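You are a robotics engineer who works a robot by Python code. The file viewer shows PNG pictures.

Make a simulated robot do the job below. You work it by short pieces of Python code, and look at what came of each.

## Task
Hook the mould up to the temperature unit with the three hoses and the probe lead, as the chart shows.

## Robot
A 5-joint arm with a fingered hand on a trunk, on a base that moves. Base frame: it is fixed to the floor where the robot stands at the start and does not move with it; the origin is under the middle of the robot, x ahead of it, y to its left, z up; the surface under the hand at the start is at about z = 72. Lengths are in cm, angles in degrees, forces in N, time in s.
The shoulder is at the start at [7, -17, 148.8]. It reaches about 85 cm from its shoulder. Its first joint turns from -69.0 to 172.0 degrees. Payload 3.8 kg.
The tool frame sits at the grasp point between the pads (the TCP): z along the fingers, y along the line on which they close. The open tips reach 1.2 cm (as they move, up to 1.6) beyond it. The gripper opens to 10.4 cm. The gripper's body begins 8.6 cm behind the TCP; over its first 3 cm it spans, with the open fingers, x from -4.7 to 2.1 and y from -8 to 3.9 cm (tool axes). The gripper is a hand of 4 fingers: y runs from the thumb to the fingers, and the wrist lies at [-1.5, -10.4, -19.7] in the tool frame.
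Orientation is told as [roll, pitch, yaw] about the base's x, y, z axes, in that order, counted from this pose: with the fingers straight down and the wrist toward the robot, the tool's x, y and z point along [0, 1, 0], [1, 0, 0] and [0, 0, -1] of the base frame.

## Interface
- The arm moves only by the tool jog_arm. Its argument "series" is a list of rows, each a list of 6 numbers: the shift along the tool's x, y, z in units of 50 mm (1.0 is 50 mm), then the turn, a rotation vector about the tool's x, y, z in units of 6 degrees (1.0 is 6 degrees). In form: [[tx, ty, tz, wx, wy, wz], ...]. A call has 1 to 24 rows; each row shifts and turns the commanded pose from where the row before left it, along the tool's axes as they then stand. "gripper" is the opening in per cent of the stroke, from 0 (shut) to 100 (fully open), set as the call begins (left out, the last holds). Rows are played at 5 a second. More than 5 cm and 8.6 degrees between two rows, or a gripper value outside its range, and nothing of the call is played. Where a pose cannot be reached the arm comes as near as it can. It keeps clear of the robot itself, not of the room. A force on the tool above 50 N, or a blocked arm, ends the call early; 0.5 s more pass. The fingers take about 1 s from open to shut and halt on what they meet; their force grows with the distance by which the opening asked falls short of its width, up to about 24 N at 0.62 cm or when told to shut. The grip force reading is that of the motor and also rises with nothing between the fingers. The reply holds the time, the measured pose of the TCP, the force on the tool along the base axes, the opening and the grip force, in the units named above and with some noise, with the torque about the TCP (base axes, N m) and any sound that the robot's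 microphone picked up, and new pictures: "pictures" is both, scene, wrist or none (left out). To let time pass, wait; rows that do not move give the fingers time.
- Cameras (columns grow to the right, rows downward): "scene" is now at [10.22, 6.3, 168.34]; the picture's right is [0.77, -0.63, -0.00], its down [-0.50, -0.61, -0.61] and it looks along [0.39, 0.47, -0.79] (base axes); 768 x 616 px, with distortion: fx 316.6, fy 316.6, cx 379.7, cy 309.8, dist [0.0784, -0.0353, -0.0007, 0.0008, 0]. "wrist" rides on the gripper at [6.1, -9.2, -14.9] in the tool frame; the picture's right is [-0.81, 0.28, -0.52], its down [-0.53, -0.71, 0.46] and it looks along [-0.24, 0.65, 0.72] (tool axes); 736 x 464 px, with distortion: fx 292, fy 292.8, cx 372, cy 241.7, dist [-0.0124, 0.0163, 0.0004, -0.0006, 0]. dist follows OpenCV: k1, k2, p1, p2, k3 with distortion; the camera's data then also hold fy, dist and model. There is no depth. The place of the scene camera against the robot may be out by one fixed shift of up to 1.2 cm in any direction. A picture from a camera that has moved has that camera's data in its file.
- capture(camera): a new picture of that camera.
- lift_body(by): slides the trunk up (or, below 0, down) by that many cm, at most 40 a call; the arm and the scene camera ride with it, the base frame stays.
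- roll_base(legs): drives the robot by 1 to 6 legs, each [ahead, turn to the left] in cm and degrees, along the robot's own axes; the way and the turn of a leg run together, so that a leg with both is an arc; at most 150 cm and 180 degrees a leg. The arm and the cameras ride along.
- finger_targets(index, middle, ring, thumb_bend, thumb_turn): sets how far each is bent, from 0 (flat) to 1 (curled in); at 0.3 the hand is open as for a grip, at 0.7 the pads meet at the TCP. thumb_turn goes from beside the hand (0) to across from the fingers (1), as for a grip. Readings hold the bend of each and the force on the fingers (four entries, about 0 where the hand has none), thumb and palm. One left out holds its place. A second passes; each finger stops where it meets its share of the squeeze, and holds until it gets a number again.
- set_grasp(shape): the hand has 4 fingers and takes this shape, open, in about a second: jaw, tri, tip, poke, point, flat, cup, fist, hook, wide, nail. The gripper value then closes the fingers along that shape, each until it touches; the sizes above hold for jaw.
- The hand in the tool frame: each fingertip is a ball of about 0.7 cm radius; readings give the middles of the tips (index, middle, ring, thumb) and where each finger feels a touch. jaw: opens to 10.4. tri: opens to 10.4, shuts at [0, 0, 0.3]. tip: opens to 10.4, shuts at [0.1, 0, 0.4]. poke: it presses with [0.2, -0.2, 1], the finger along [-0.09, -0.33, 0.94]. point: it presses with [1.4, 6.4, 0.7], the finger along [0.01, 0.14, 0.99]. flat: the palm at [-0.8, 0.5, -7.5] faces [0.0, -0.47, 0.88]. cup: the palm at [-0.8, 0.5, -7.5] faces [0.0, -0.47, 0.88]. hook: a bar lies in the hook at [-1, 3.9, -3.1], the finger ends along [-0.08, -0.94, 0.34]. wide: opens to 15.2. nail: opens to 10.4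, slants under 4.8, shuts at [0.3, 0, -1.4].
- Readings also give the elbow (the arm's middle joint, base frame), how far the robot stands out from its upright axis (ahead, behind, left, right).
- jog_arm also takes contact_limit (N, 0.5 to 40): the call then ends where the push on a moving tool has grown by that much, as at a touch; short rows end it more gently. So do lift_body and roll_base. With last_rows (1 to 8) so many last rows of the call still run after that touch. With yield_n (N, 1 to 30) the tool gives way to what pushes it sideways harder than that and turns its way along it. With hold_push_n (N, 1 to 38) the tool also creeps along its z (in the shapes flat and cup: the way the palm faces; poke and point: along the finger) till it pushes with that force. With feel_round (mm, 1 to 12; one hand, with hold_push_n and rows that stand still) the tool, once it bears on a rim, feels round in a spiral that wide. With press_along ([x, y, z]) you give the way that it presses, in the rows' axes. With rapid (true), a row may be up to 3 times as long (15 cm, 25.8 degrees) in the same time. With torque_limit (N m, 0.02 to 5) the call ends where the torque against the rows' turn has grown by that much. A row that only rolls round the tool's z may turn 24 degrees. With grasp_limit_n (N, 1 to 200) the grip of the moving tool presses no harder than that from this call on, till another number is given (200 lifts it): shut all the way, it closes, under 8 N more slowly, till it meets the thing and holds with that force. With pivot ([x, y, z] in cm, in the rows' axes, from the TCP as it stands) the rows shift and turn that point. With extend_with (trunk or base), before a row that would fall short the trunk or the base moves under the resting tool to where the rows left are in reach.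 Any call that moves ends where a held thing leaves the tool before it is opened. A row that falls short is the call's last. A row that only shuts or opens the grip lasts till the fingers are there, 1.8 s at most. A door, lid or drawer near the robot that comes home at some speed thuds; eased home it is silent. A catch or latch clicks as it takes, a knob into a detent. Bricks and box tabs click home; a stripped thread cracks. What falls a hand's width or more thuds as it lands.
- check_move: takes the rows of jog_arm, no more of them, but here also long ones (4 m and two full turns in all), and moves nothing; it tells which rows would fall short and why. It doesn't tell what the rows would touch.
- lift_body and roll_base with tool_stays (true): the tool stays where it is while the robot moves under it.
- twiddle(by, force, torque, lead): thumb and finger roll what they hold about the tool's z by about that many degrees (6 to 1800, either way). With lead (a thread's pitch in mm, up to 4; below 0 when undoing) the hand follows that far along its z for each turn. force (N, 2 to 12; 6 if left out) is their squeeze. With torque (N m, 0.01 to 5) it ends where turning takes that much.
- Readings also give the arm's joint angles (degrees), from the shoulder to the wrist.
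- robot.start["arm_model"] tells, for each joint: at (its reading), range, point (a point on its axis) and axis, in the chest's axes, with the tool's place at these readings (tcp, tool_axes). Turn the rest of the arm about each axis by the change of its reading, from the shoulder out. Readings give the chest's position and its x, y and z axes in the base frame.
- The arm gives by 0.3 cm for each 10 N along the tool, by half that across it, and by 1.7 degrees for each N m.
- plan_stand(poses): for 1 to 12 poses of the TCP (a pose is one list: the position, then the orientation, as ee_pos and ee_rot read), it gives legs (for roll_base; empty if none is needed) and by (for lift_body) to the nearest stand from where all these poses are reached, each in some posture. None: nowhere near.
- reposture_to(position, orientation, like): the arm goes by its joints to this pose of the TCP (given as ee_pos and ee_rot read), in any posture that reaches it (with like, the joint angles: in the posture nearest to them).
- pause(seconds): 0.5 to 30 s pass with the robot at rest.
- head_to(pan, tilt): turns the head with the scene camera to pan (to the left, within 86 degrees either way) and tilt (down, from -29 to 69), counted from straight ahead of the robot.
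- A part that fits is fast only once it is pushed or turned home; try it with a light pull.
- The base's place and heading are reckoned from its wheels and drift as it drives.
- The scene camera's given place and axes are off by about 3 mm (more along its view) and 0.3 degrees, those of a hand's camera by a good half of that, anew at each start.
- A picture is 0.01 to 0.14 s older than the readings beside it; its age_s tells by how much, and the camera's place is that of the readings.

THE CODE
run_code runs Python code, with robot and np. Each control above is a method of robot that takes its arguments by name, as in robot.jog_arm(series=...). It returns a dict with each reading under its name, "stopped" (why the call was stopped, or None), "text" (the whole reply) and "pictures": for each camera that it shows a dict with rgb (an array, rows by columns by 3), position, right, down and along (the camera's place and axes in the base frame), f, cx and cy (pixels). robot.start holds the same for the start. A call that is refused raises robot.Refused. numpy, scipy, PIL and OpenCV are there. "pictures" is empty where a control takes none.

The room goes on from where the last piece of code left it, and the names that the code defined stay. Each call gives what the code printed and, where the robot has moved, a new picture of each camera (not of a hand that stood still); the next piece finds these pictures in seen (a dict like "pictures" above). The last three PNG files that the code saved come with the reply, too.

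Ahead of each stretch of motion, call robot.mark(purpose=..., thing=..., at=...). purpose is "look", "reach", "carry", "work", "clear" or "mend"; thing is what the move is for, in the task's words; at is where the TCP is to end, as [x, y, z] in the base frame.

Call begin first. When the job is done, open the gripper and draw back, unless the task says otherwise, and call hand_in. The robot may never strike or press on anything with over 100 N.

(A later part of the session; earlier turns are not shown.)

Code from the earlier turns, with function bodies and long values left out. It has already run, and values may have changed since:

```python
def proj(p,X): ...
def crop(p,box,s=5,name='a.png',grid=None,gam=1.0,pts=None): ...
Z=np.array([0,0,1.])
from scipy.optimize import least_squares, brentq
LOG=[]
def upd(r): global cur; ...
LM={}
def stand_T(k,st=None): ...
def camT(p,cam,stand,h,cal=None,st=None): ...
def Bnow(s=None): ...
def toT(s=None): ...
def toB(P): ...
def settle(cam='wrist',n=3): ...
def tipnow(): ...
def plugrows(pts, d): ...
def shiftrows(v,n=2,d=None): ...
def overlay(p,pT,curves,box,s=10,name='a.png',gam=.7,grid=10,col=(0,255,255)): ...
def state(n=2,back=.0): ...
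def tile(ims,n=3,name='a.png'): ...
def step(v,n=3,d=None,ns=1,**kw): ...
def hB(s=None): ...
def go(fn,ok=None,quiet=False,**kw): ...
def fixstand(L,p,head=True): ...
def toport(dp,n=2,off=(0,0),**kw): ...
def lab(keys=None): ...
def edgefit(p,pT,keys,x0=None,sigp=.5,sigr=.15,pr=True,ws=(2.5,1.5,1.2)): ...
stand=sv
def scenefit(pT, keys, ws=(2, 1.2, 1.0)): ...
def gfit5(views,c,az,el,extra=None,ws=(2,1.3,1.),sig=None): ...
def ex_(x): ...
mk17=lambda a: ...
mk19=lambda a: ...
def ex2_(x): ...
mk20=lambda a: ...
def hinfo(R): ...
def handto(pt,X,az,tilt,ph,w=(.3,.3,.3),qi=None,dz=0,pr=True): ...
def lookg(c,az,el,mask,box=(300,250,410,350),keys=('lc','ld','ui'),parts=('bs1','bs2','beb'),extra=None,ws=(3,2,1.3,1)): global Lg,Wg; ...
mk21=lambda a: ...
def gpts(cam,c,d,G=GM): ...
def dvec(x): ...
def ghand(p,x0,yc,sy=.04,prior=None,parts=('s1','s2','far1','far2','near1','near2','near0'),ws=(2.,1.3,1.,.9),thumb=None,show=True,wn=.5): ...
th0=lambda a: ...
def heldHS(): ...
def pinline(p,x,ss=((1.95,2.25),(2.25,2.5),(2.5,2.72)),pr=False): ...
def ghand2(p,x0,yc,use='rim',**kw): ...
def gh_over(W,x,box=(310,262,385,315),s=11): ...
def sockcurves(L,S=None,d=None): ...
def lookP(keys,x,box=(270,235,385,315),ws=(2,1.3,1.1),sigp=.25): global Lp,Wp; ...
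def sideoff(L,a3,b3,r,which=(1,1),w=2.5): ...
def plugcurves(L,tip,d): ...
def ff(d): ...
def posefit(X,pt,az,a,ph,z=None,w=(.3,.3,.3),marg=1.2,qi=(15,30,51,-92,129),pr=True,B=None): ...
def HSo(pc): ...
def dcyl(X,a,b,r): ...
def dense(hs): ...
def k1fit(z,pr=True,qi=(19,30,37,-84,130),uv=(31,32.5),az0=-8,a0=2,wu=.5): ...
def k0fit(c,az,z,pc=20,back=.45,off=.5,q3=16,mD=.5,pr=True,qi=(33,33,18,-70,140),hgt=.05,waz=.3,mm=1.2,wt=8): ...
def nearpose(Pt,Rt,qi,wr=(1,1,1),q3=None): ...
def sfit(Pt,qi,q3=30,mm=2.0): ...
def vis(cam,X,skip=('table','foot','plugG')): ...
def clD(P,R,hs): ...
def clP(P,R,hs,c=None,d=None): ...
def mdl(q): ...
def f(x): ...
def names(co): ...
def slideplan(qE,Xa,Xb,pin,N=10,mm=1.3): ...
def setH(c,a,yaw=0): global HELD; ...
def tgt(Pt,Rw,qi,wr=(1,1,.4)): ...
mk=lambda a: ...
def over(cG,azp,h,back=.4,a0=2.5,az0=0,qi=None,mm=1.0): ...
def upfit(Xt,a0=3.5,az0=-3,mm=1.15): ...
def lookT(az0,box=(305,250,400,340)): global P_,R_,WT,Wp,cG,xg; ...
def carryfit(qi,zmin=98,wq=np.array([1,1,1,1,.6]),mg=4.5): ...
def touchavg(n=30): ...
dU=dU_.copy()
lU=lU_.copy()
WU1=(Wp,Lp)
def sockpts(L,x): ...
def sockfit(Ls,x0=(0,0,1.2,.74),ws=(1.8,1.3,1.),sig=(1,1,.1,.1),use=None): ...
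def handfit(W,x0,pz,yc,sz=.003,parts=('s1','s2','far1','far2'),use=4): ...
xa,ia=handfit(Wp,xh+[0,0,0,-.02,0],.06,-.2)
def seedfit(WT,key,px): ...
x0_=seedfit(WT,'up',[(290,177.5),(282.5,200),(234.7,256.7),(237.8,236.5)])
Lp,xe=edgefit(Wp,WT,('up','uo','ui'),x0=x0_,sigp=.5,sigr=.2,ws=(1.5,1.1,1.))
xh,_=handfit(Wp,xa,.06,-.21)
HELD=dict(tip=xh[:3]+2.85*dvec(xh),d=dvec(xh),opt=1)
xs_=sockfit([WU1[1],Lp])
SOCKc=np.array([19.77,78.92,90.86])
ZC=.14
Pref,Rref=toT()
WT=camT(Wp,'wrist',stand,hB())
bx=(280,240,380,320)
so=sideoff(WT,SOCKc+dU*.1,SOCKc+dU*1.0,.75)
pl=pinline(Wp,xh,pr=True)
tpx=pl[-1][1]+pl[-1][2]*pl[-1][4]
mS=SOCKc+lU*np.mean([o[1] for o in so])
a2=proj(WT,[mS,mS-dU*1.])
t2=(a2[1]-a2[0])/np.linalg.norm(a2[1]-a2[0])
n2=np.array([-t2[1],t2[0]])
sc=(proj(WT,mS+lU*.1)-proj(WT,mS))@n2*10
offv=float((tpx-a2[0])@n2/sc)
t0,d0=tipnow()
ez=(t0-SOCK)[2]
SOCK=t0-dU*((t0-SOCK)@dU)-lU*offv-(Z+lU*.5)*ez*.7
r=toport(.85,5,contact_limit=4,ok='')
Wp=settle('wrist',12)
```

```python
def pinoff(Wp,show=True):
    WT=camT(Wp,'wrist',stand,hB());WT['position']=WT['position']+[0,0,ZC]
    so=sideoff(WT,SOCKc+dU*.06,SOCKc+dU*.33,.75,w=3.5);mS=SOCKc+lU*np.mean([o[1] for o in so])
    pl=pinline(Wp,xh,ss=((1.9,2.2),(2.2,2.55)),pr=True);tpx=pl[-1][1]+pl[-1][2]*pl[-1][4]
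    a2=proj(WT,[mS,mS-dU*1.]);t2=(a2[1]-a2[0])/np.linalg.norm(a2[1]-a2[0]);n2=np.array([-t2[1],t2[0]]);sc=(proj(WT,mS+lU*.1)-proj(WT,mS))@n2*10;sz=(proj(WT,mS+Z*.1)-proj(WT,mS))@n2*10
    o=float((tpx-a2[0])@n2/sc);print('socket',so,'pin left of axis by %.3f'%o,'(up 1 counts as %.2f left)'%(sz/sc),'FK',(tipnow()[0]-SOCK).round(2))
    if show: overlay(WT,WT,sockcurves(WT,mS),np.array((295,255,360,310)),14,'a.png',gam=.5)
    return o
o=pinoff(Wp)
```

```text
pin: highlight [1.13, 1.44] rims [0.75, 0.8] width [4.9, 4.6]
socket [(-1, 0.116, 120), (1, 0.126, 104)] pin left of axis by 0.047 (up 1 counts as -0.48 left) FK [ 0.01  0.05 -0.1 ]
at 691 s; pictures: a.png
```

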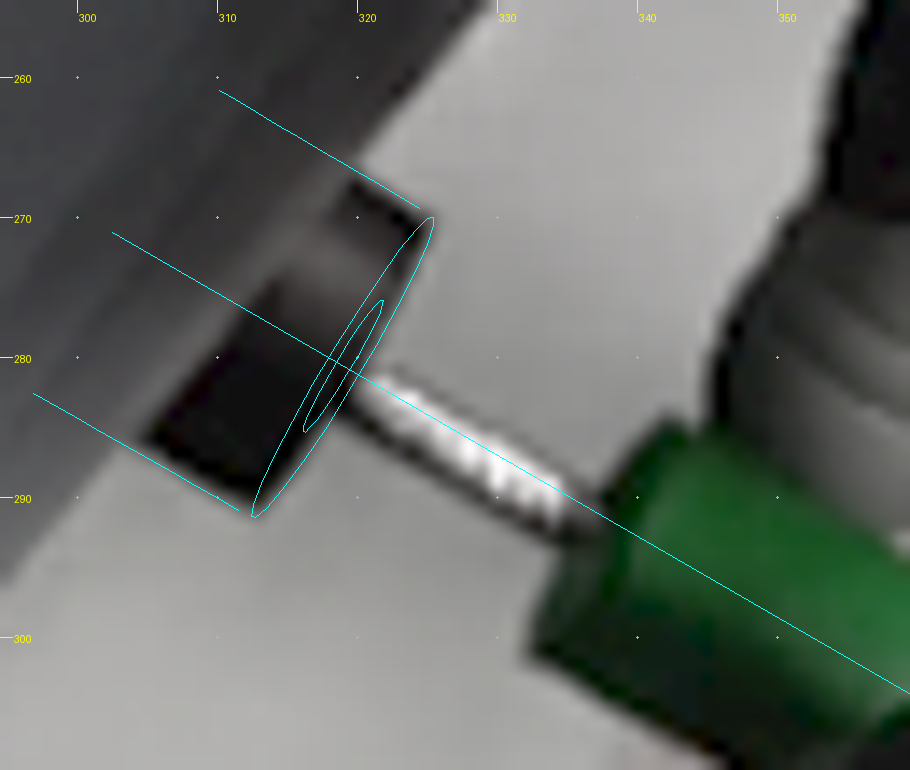

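```python
Rs_=stand_T(stand)[0]
def feel(v,n=2,**kw):
    rows=shiftrows(np.array(v),n,dU);r=upd(robot.jog_arm(series=rows+[[0]*6]*2,**kw))
    if r['stopped']: print('STOP',r['stopped'][:80])
    F=Rs_@np.array(r.get('mean force',r['force']));T=Rs_@np.array(r['torque']);W_=settle('wrist',10)
    print('F',F.round(1),'M',(T-np.cross((SOCK-toT()[0])/100,F)).round(2),'tip',(tipnow()[0]-SOCK).round(2),'dir',(tipnow()[1]-dU).round(3),r.get('heard'),r['finger forces'],r.get('touch'));return W_
Wp=feel(Z*.22+lU*.04+dU*.08,3)
o=pinoff(Wp)
```

```text
F [-2.2 -0.7 -0.7] M [-0.   -0.02  0.04] tip [0.02 0.09 0.16] dir [-0.     0.007  0.   ] None [3.9, 4.8, 0.0, 0.1, 8.0, 0.0] [[0.89, 0.32, 0.56], [-0.87, 0.41, 0.42], None, [-0.08, -0.96, 0.56]]
pin: highlight [0.59, 0.6] rims [0.1, -0.0] width [4.6, 4.4]
socket [(-1, 0.036, 105), (1, 0.049, 105)] pin left of axis by 0.089 (up 1 counts as -0.48 left) FK [0.02 0.09 0.16]
at 692 s; pictures: scene, wrist, a.png
```

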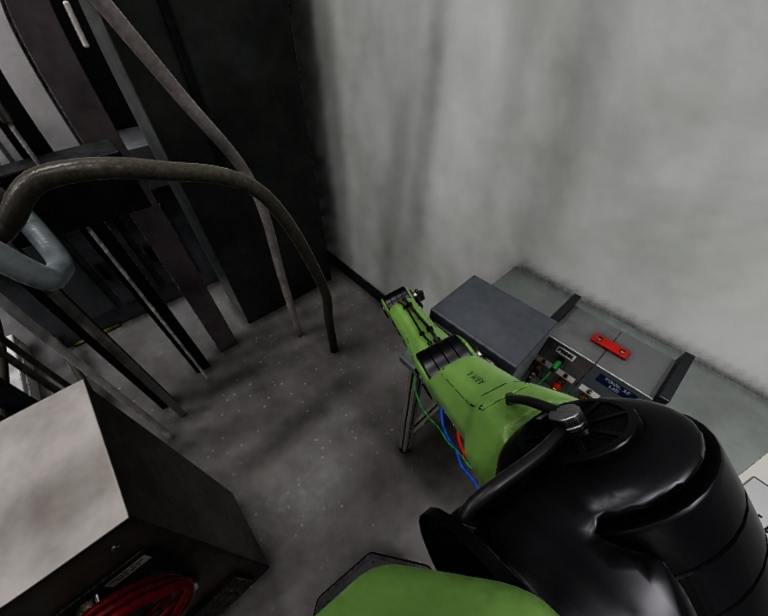

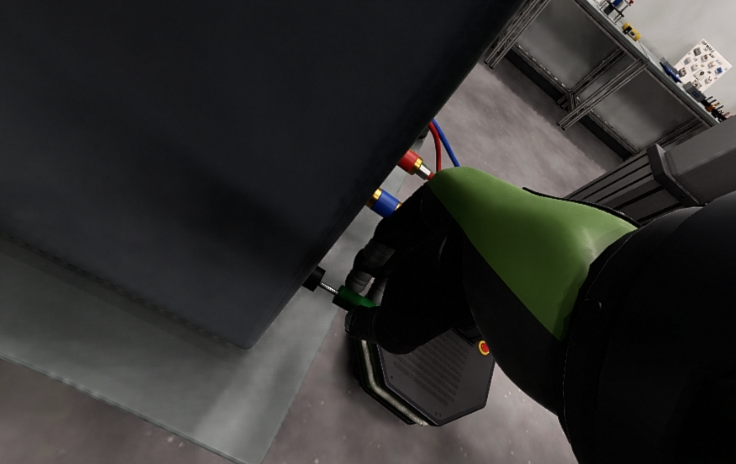

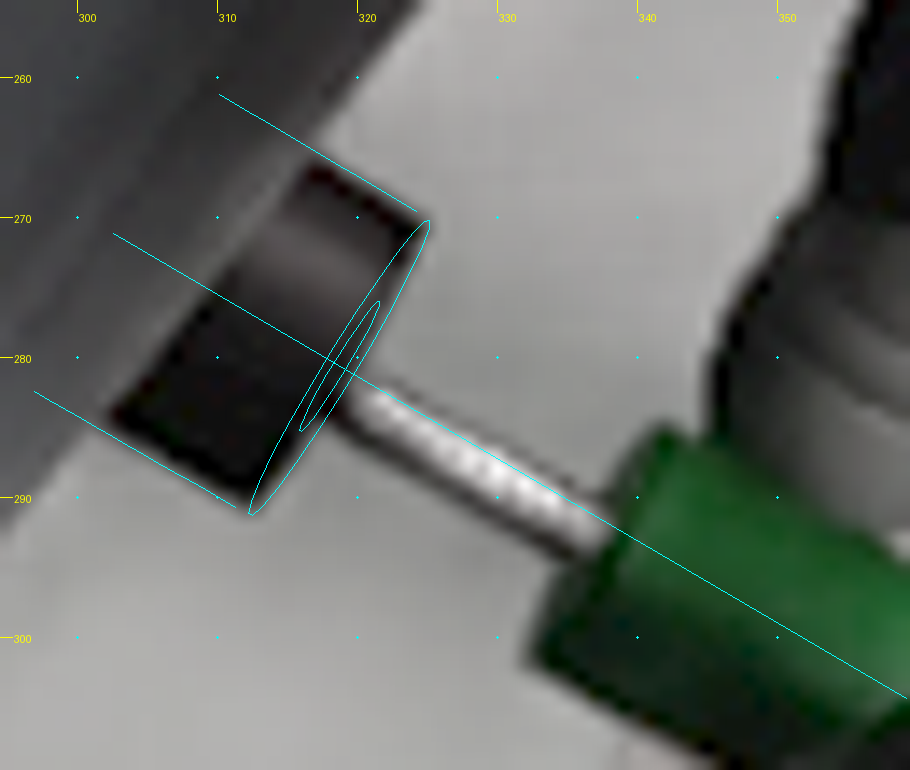

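```python
Wp=feel(-lU*.17+dU*.1,3)
o=pinoff(Wp)
```

```text
F [-3.2  0.1 -0.6] M [0.   0.03 0.01] tip [ 0.14 -0.05  0.25] dir [ 0.    -0.     0.001] None [3.1, 5.3, 0.1, 0.0, 8.3, 0.0] [[0.86, 0.38, 0.61], [-0.91, 0.31, 0.39], None, [-0.17, -0.93, 0.51]]
pin: highlight [-0.59, -0.88] rims [-1.3, -1.4] width [4.6, 4.4]
socket [(-1, -0.033, 94), (1, -0.019, 92)] pin left of axis by 0.074 (up 1 counts as -0.47 left) FK [ 0.14 -0.05  0.25]
at 693 s; pictures: scene, wrist, a.png
```

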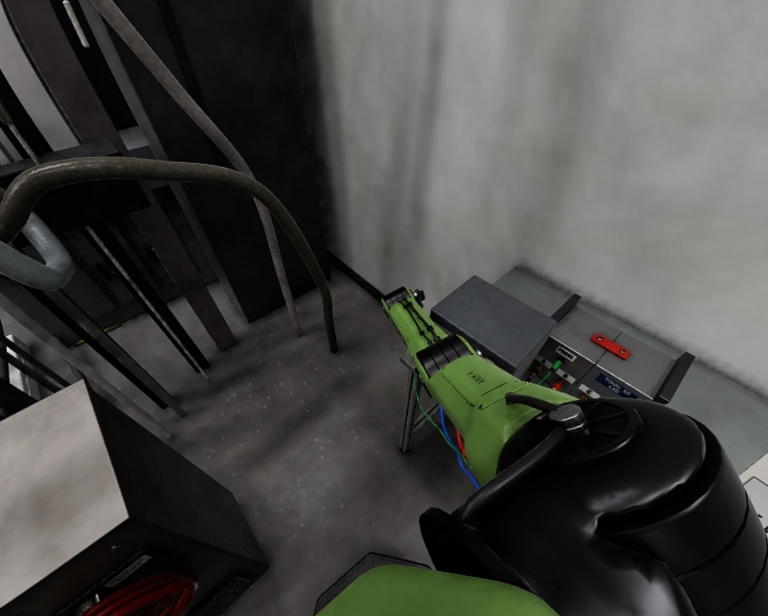

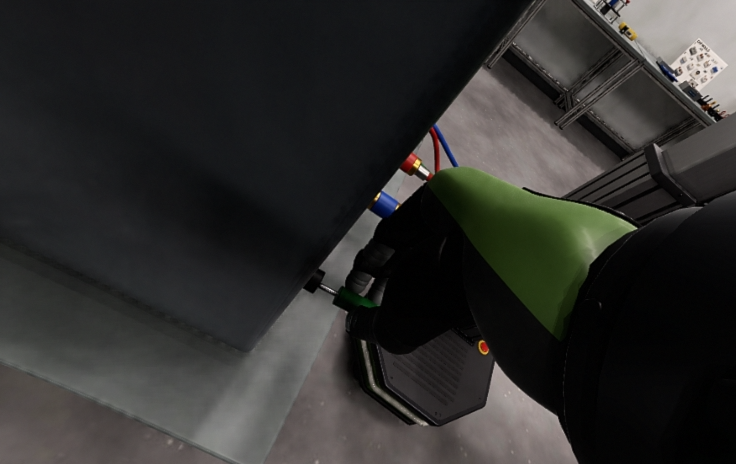

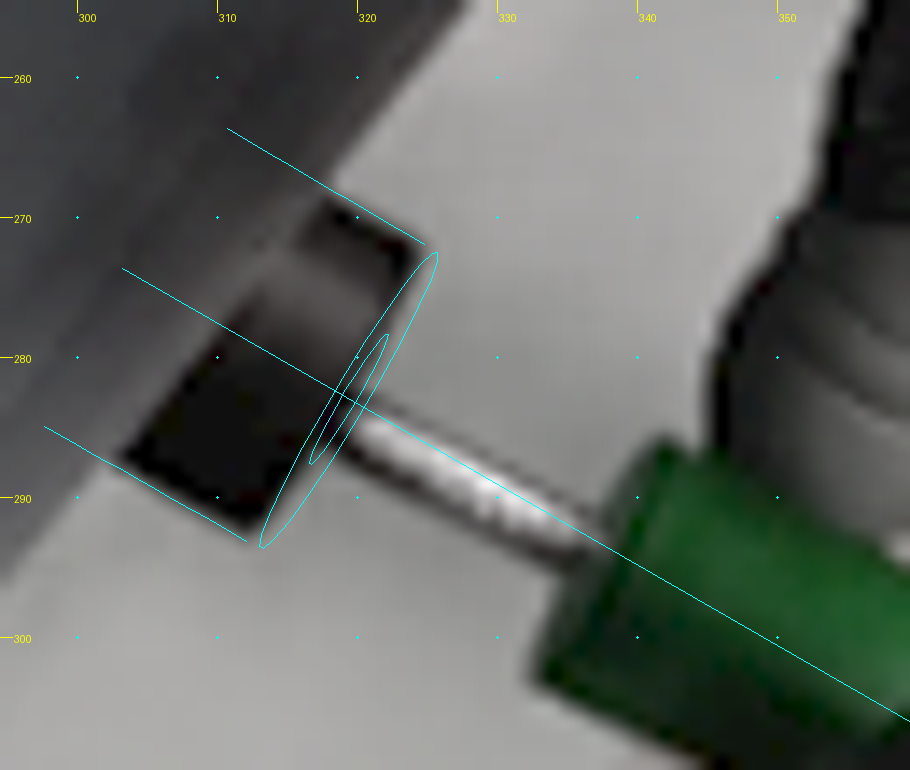

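```python
for i,l in enumerate(LOG):
    if 622<l.r['time_s']<640: print(i,l.r['time_s'],l.P.round(2),l.r['force'],l.r.get('mean force'),l.r['finger forces'][:2],l.r.get('touch'),(l.r['stopped'] or '')[:40])
Wq=settle('wrist',40);crop(Wq,(296,262,352,308),16,'a.png',10,.35)
```

```text
375 622.9 [ 13.93  48.94 102.9 ] [0.3, 0.2, -0.7] None [5.2, 5.1] [[0.88, 0.48, 0.27], [-0.97, 0.57, 0.25], None, [0.05, -0.54, 0.17]] 
376 626.1 [22.41 57.33 96.54] [-0.7, -0.5, 0.0] None [5.2, 4.9] [[0.89, 0.53, 0.26], [-0.84, 0.6, 0.34], None, [0.03, -0.56, 0.19]] 
377 628.8 [25.66 58.31 96.44] [-0.2, -0.9, -0.4] None [5.1, 4.9] [[0.81, 0.62, 0.26], [-0.84, 0.6, 0.28], None, [0.04, -0.6, 0.24]] 
378 630.7 [26.8  58.53 96.3 ] [-0.9, -0.7, -0.1] None [4.2, 4.6] [[0.77, 0.49, 0.05], [-0.93, 0.63, 0.26], None, [-0.08, -0.64, 0.13]] stopped in row 7: the force on the tool 
379 631.4 [26.52 58.61 96.29] [-1.2, -0.8, 0.3] [-0.96, 0.14, -0.39] [4.1, 4.6] [[0.77, 0.47, 0.14], [-0.91, 0.55, 0.12], None, [-0.09, -0.57, 0.09]] 
380 631.9 [26.52 58.61 96.29] [-0.7, -0.1, 0.2] [-1.72, -0.05, -0.29] [4.0, 4.7] [[0.81, 0.41, 0.04], [-0.87, 0.59, 0.14], None, [-0.17, -0.59, 0.13]] 
381 633.7 [27.41 58.72 96.21] [-3.2, 0.3, 0.4] None [5.2, 6.1] [[0.88, 0.48, 0.15], [-0.78, 0.57, 0.17], None, [-0.03, -0.6, 0.03]] stopped in row 5: the force on the tool 
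382 635.7 [27.51 58.63 96.31] [-5.5, -0.2, 0.2] None [7.0, 8.3] [[0.82, 0.56, -0.1], [-1.03, 0.58, 0.24], None, [-0.13, -0.53, -0.04]] stopped in row 6: the force on the tool 
383 637.4 [27.34 58.58 96.37] [2.7, 1.7, -4.1] None [2.5, 1.0] [[0.89, 0.52, 0.23], [-0.83, 0.47, 0.24], None, [0.17, -0.57, 0.09]] 
384 639.4 [27.31 58.55 96.51] [0.1, -0.9, 0.2] [0.43, 0.57, -0.73] [0.0, 0.2] None
at 693 s; pictures: a.png
```

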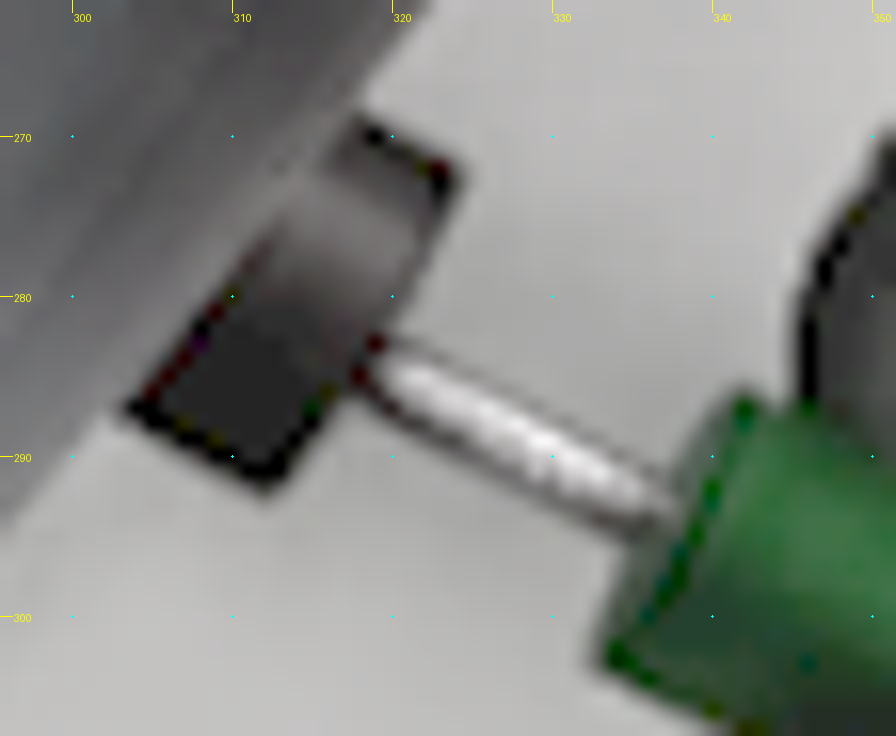

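```python
robot.mark(purpose='mend',thing='green probe plug, whose pin met the rim of the unit PROBE socket',at=[float(v) for v in toB(SOCK-dU*.3-Rref@HELD['tip'])])
Wp=feel(-Z*.38+lU*.06,3)
o=pinoff(Wp);tipA=tipnow()[0].copy()
```

```text
F [-4.1 -0.6  0.4] M [-0.01 -0.02  0.01] tip [ 0.19  0.07 -0.05] dir [ 0.    -0.     0.001] None [4.3, 4.7, 0.0, 0.0, 8.6, 0.0] [[0.86, 0.38, 0.47], [-0.75, 0.32, 0.42], None, [-0.15, -0.92, 0.41]]
pin: highlight [0.95, 1.38] rims [0.75, 0.85] width [4.9, 4.7]
socket [(-1, 0.051, 112), (1, 0.064, 100)] pin left of axis by 0.099 (up 1 counts as -0.48 left) FK [ 0.19  0.07 -0.05]
at 694 s; pictures: scene, wrist, a.png
```

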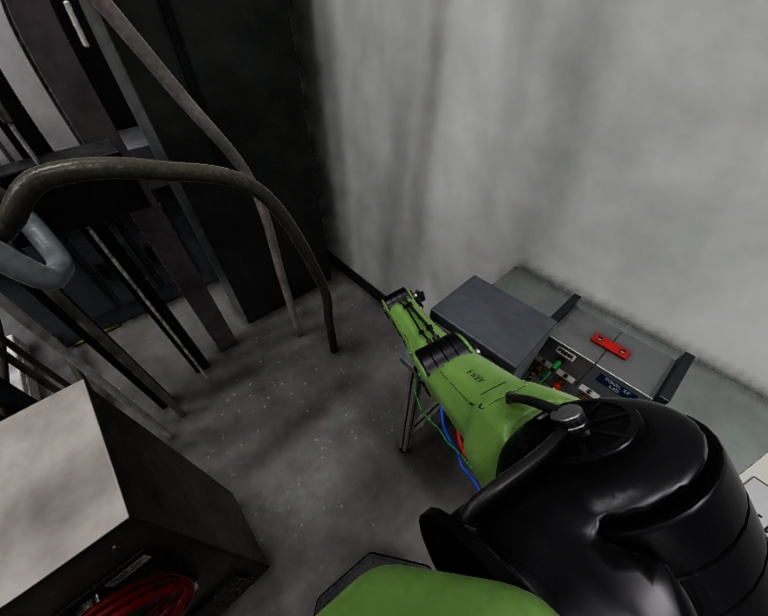

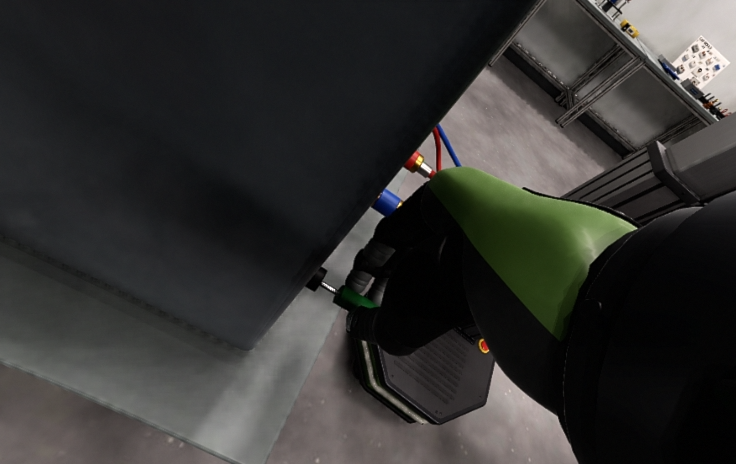

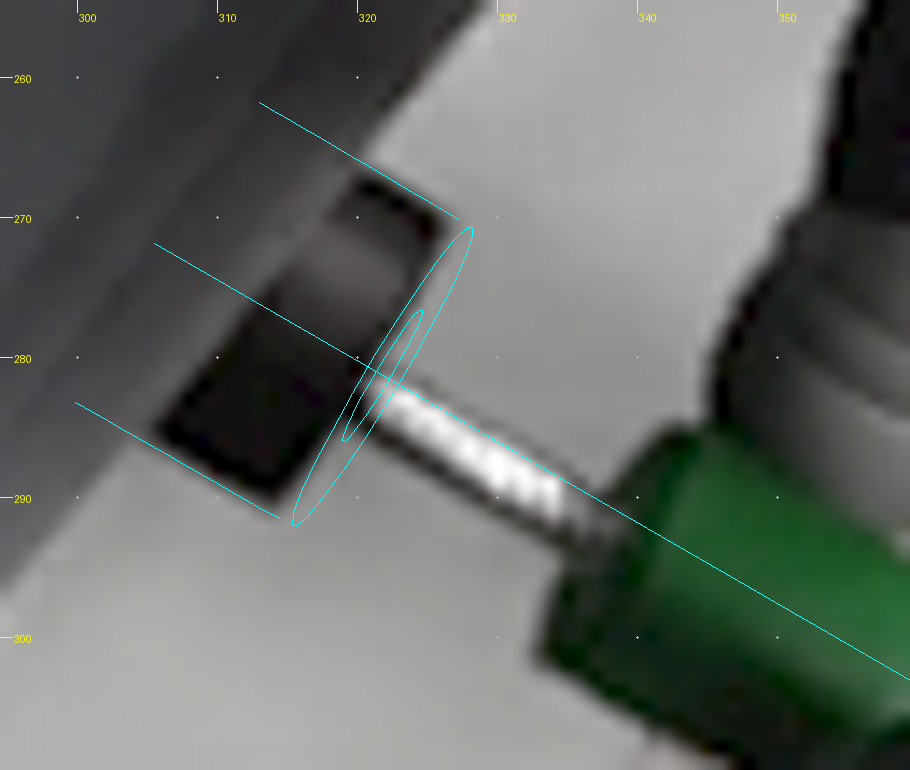

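```python
t0,d0=tipnow()
rows=plugrows([t0-dU*.45,t0-dU*.55+Z*.1,t0-dU*.55+Z*.2-lU*.02],dU)[0]
r=upd(robot.jog_arm(series=rows+[[0]*6]));Wp=settle('wrist',16);print(r['force'],(tipnow()[0]-tipA).round(2),r.get('touch'))
o=pinoff(Wp)
```

```text
[-0.1, -0.1, -0.6] [-0.41 -0.14  0.02] [[0.87, 0.54, 0.52], [-0.78, 0.42, 0.44], None, [0.06, -0.84, 0.45]]
pin: highlight [2.29, 2.6] rims [1.9, 2.1] width [4.8, 4.6]
socket [(-1, 0.046, 104), (1, 0.044, 110)] pin left of axis by -0.104 (up 1 counts as -0.48 left) FK [-0.23 -0.07 -0.03]
at 695 s; pictures: scene, wrist, a.png
```

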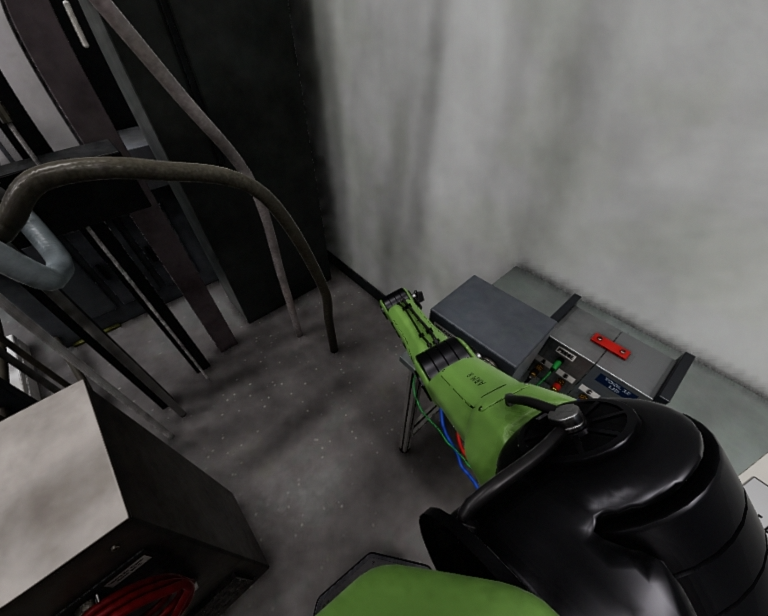

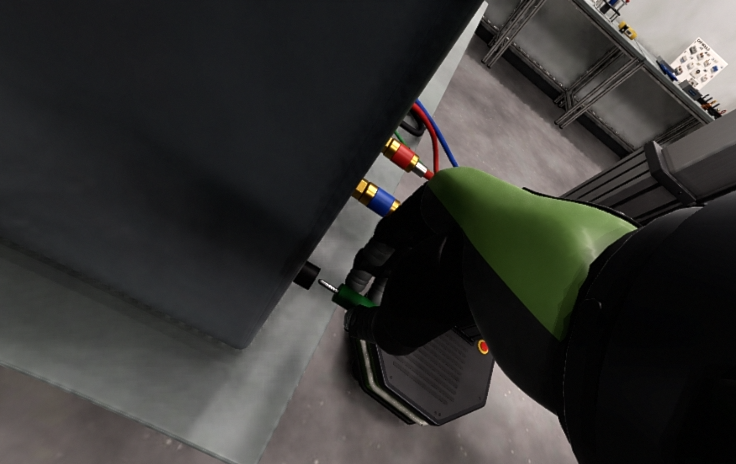

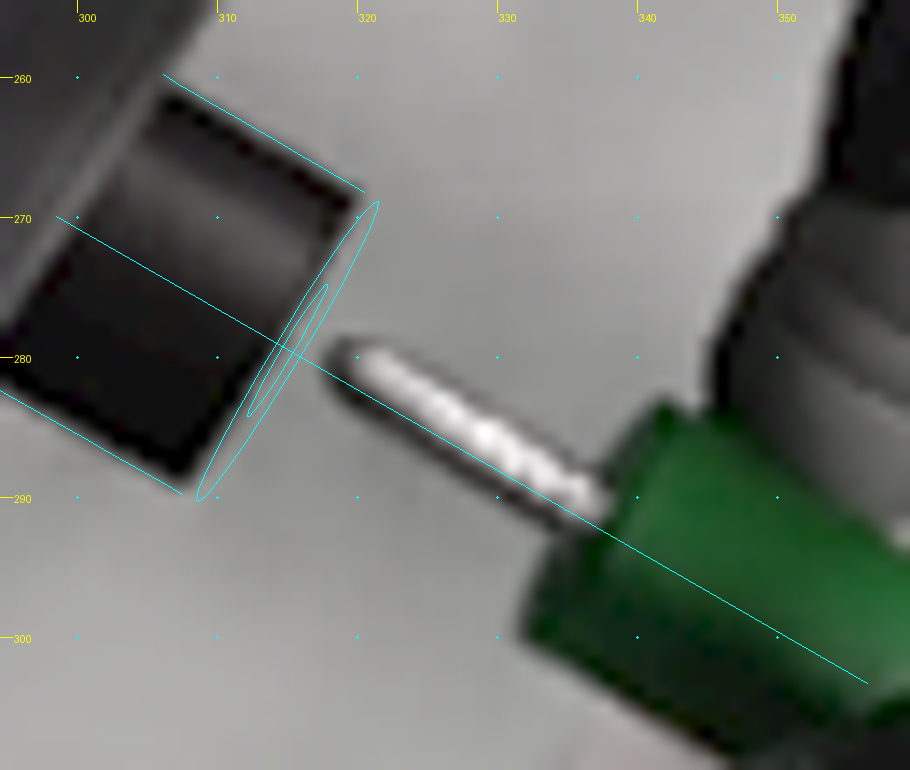

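```python
t0,d0=tipnow()
rows=plugrows([t0+Z*.14+lU*.16+dU*.08],dU)[0]
r=upd(robot.jog_arm(series=rows+[[0]*6]));Wp=settle('wrist',16);print(r['force'],(tipnow()[0]-tipA).round(2),r.get('touch'))
o=pinoff(Wp)
```

```text
[0.2, -0.8, -0.4] [-0.37  0.04  0.2 ] [[0.83, 0.49, 0.56], [-0.81, 0.34, 0.53], None, [0.06, -0.77, 0.34]]
pin: highlight [2.32, 2.62] rims [1.9, 2.1] width [4.8, 4.6]
socket [(-1, 0.083, 108), (1, 0.104, 104)] pin left of axis by -0.062 (up 1 counts as -0.48 left) FK [-0.18  0.11  0.15]
at 696 s; pictures: scene, wrist, a.png
```

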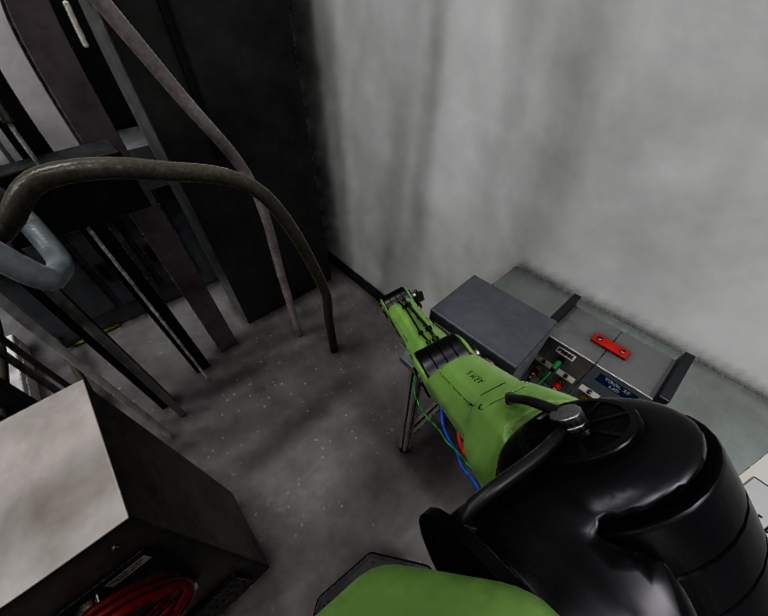

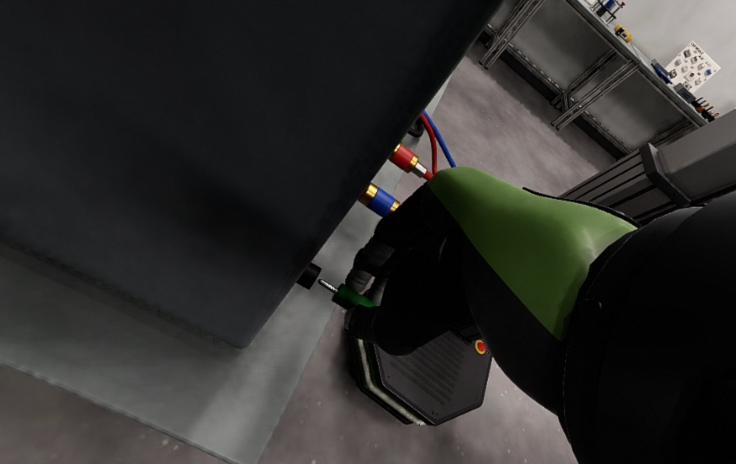

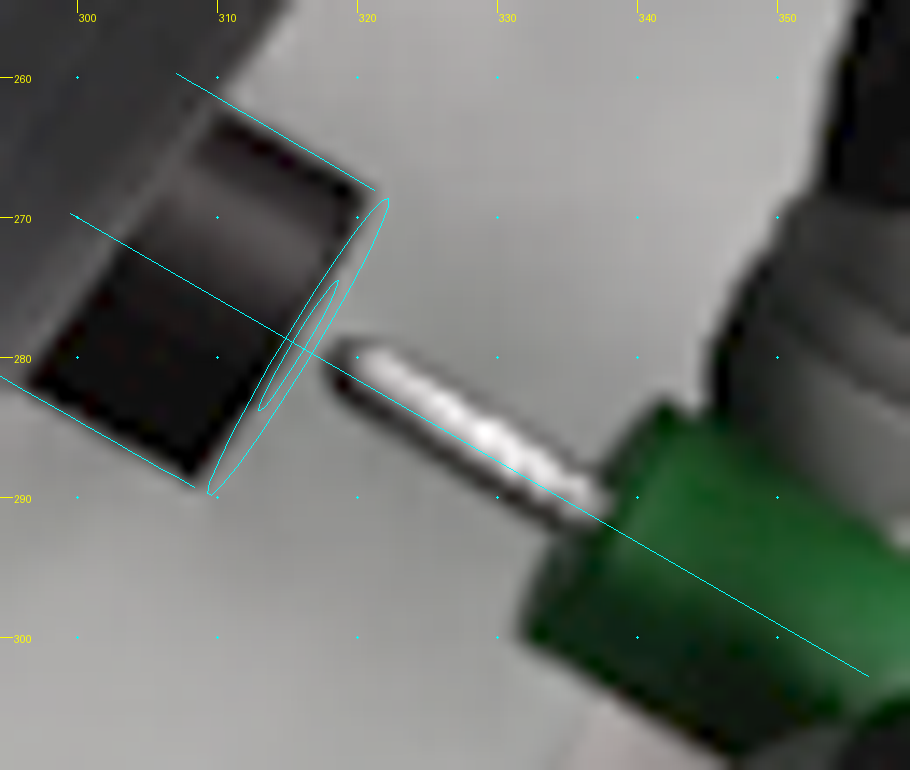

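```python
robot.mark(purpose='carry',thing='green probe plug into the unit PROBE socket',at=[float(v) for v in toB(SOCK+dU*1.35-Rref@HELD['tip'])])
Wp=feel(dU*.85+lU*.02,6,contact_limit=3)
o=pinoff(Wp)
```

```text
STOP stopped in row 7: the force on the tool changed by as much as was asked; the com
F [-0.   0.3  0.3] M [-0.    0.01 -0.04] tip [0.4  0.2  0.26] dir [ 0.    -0.001  0.003] None [4.0, 4.1, 0.0, 0.2, 7.9, 0.1] [[0.89, 0.39, 0.52], [-0.84, 0.38, 0.46], None, [-0.14, -0.81, 0.47]]
pin: highlight [1.87, 2.22] rims [1.65, 1.8] width [4.7, 5.0]
socket [(-1, 0.077, 18), (1, 0.107, 85)] pin left of axis by -0.017 (up 1 counts as -0.47 left) FK [0.4  0.2  0.26]
at 698 s; pictures: scene, wrist, a.png
```

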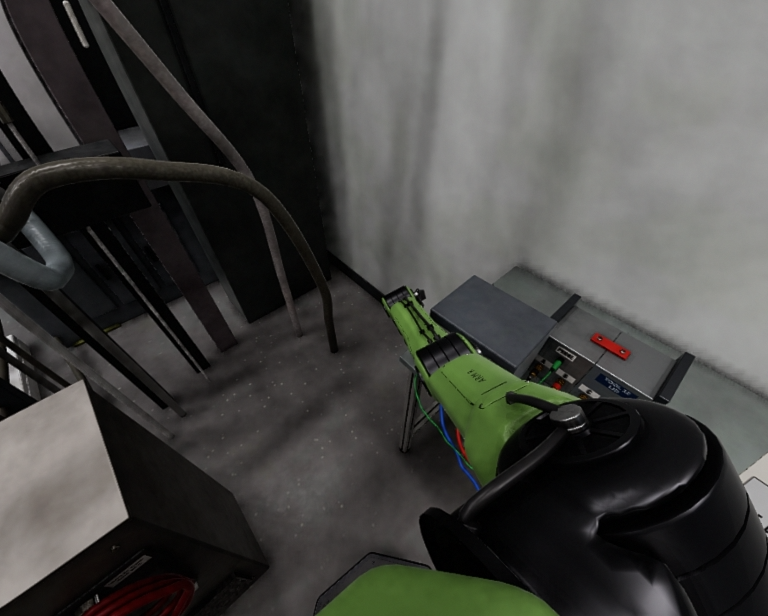

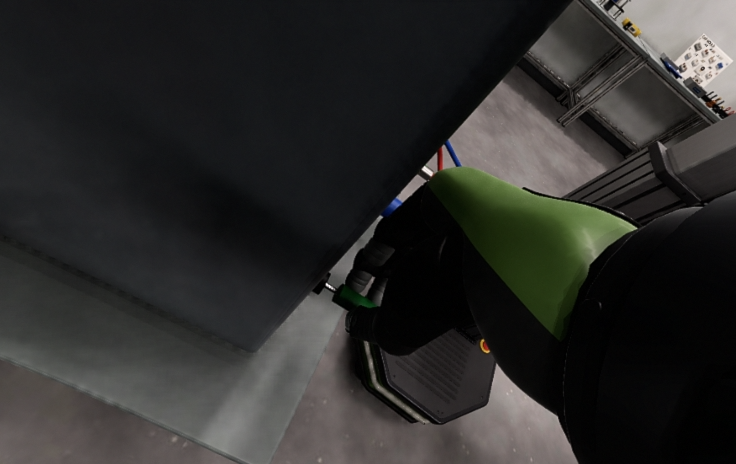

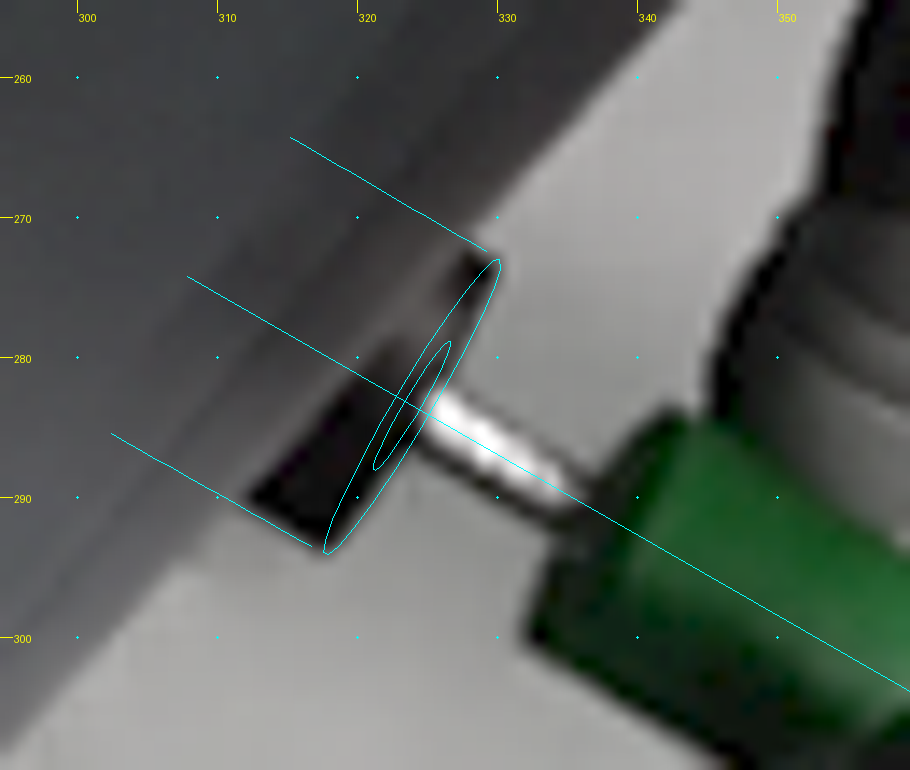

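```python
t0,d0=tipnow();SOCK=t0-dU*.4;Pref,Rref=toT()
robot.mark(purpose='work',thing='green probe plug, press home in the unit PROBE socket',at=[float(v) for v in toB(SOCK+dU*1.37-Rref@HELD['tip'])])
r=go('jog_arm',series=[[0]*6]*2,gripper=0,grasp_limit_n=20,quiet=True);print(r['force'],r['finger forces'],r.get('touch'),r['fingertips'])
n0=len(LOG)
F,M=step(dU*.85-Z*.05,5,d=dU,contact_limit=12)
print((tipnow()[0]-SOCK).round(2),[l.r.get('heard') for l in LOG[n0:]],cur.q.round(1),Bnow().round(2))
Wp=settle('wrist',12);crop(Wp,(305,255,400,330),10,'a.png',10,.45)
```

```text
[-1.4, -0.9, 2.1] [6.9, 9.9, 0.0, 0.0, 16.9, 0.0] [[0.9, 0.38, 0.5], [-0.54, 0.26, 0.56], None, [0.02, -0.83, 0.43]] [[0.86, 0.8, 0.32], [-0.58, 0.75, 0.29], [-2.51, -0.36, -6.59], [-0.05, -1.39, 0.34]]
F [-9.7 -1.9  2. ] M [-0.01  0.04  0.01] dTCP [ 0.09  0.02 -0.1 ] rot [0.2 0.4 0.1] 
   tips [[0.9, 0.95, 0.41], [-1.16, 0.71, 0.28], [-0.19, -1.23, 0.23]] ff [ 9.3  8.7  0.   0.  16.1  0.1] touch [[0.95, 0.52, 0.52], [-1.06, 0.33, 0.58], None, [-0.2, -0.81, 0.4]]
[ 0.49  0.04 -0.12] [None, None] [ 37.5  22.   28.6 -96.4 152.5] [-31.63  40.9  147.46  82.91]
at 701 s; pictures: scene, wrist, a.png
```

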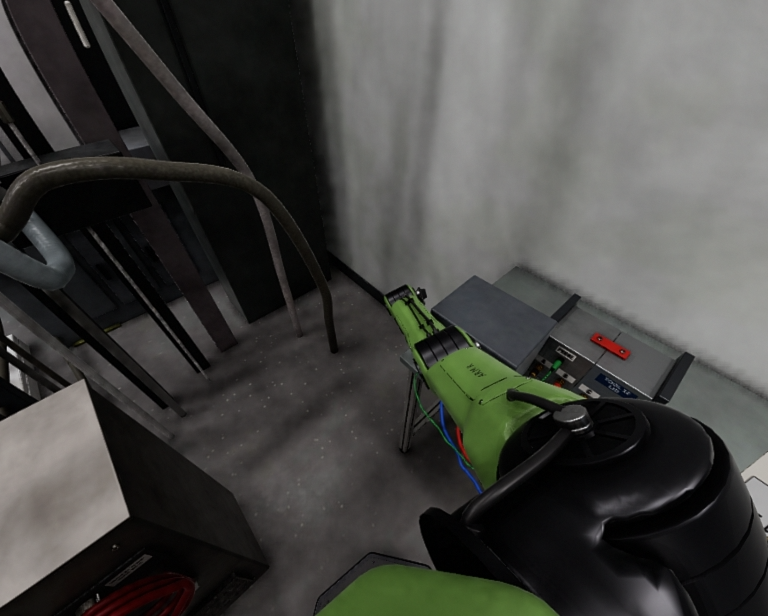

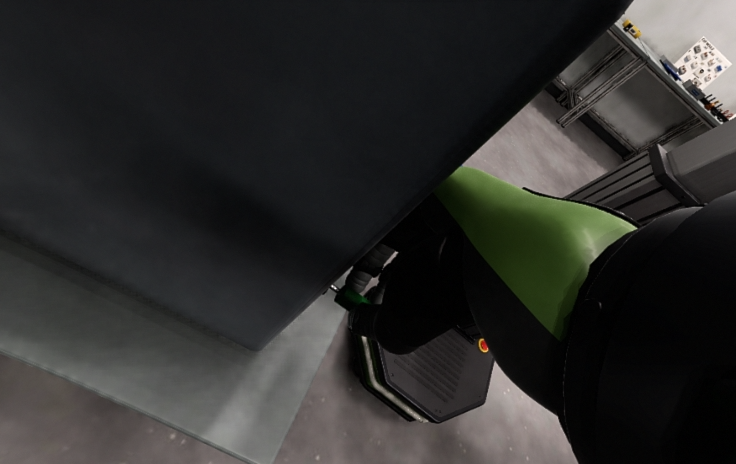

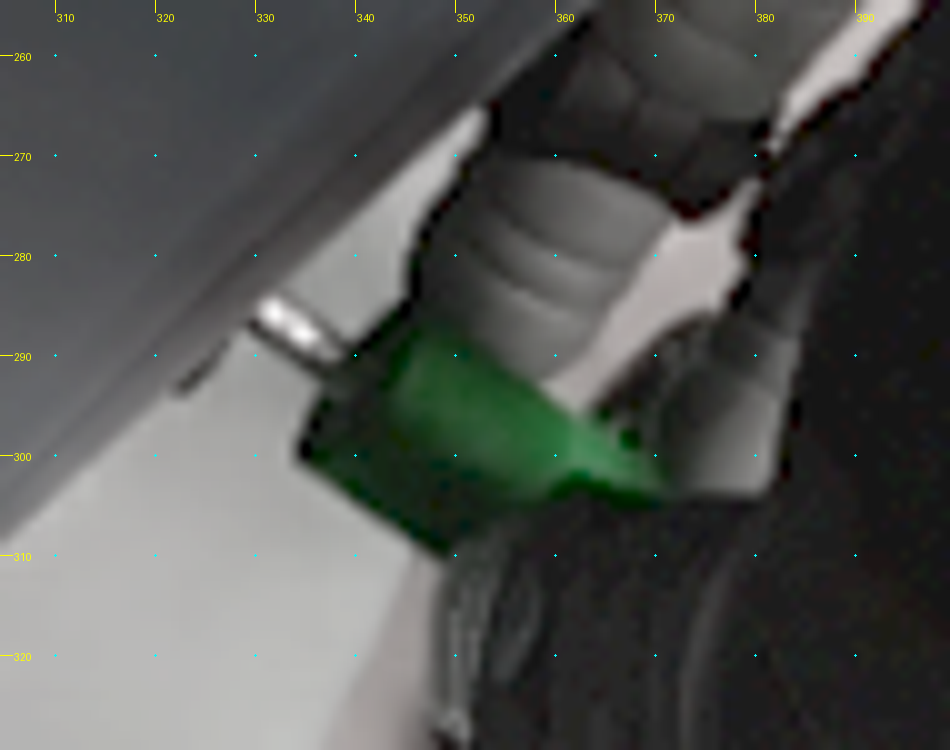

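```python
robot.mark(purpose='mend',thing='green probe plug, canted in the unit PROBE socket: seat the pads on it anew',at=[float(v) for v in toB(Pref+[-.3,0,-.5])])
r=upd(robot.jog_arm(series=shiftrows(-dU*.62,2,dU),gripper=0,grasp_limit_n=12));print((Rs_@r['force']).round(1),r['finger forces'],r.get('touch'),(toT()[0]-Pref).round(2),r['finger_gap'])
assert r.get('touch') and r['touch'][3] is not None
t0,d0=tipnow();rows=plugrows([t0-Z*.15-dU*.05,t0-Z*.3-dU*.2,t0-Z*.42-dU*.38],dU)[0]
r=upd(robot.jog_arm(series=rows+[[0]*6],gripper=10.5,grasp_limit_n=4));Wp=settle('wrist',14);print((Rs_@r['force']).round(1),r['finger forces'],r.get('touch'),r['fingertips'],(toT()[0]-Pref).round(2),r['finger_gap'])
WT=camT(Wp,'wrist',stand,hB());WT['position']=WT['position']+[0,0,ZC]
SK=np.array([19.77,79.0,90.86])
tile([overlay(WT,WT,sockcurves(WT,SK)+plugcurves(WT,SK+dU*.5,dU),np.array((305,255,400,330)),9,None,gam=.45),crop(Wp,(305,255,400,330),9,None,10,.45)],2)
```

```text
[-1.8 -0.7  0.8] [4.7, 6.7, 0.0, 0.1, 10.8, 0.0] [[0.93, 0.49, 0.6], [-0.63, 0.37, 0.66], None, [-0.12, -0.79, 0.49]] [ 0.02  0.07 -0.13] 0.59
[-0.4 -0.3  0.1] [0.1, 0.8, 0.0, 0.0, 0.8, 0.1] [None, [-0.87, 0.41, 0.39], None, [-0.02, -0.92, 0.34]] [[0.93, 1.11, 0.39], [-0.91, 0.99, 0.26], [-2.51, -0.36, -6.59], [0.02, -1.58, 0.23]] [-0.23  0.15 -0.55] 1.33
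at 703 s; pictures: scene, wrist, a.png
```

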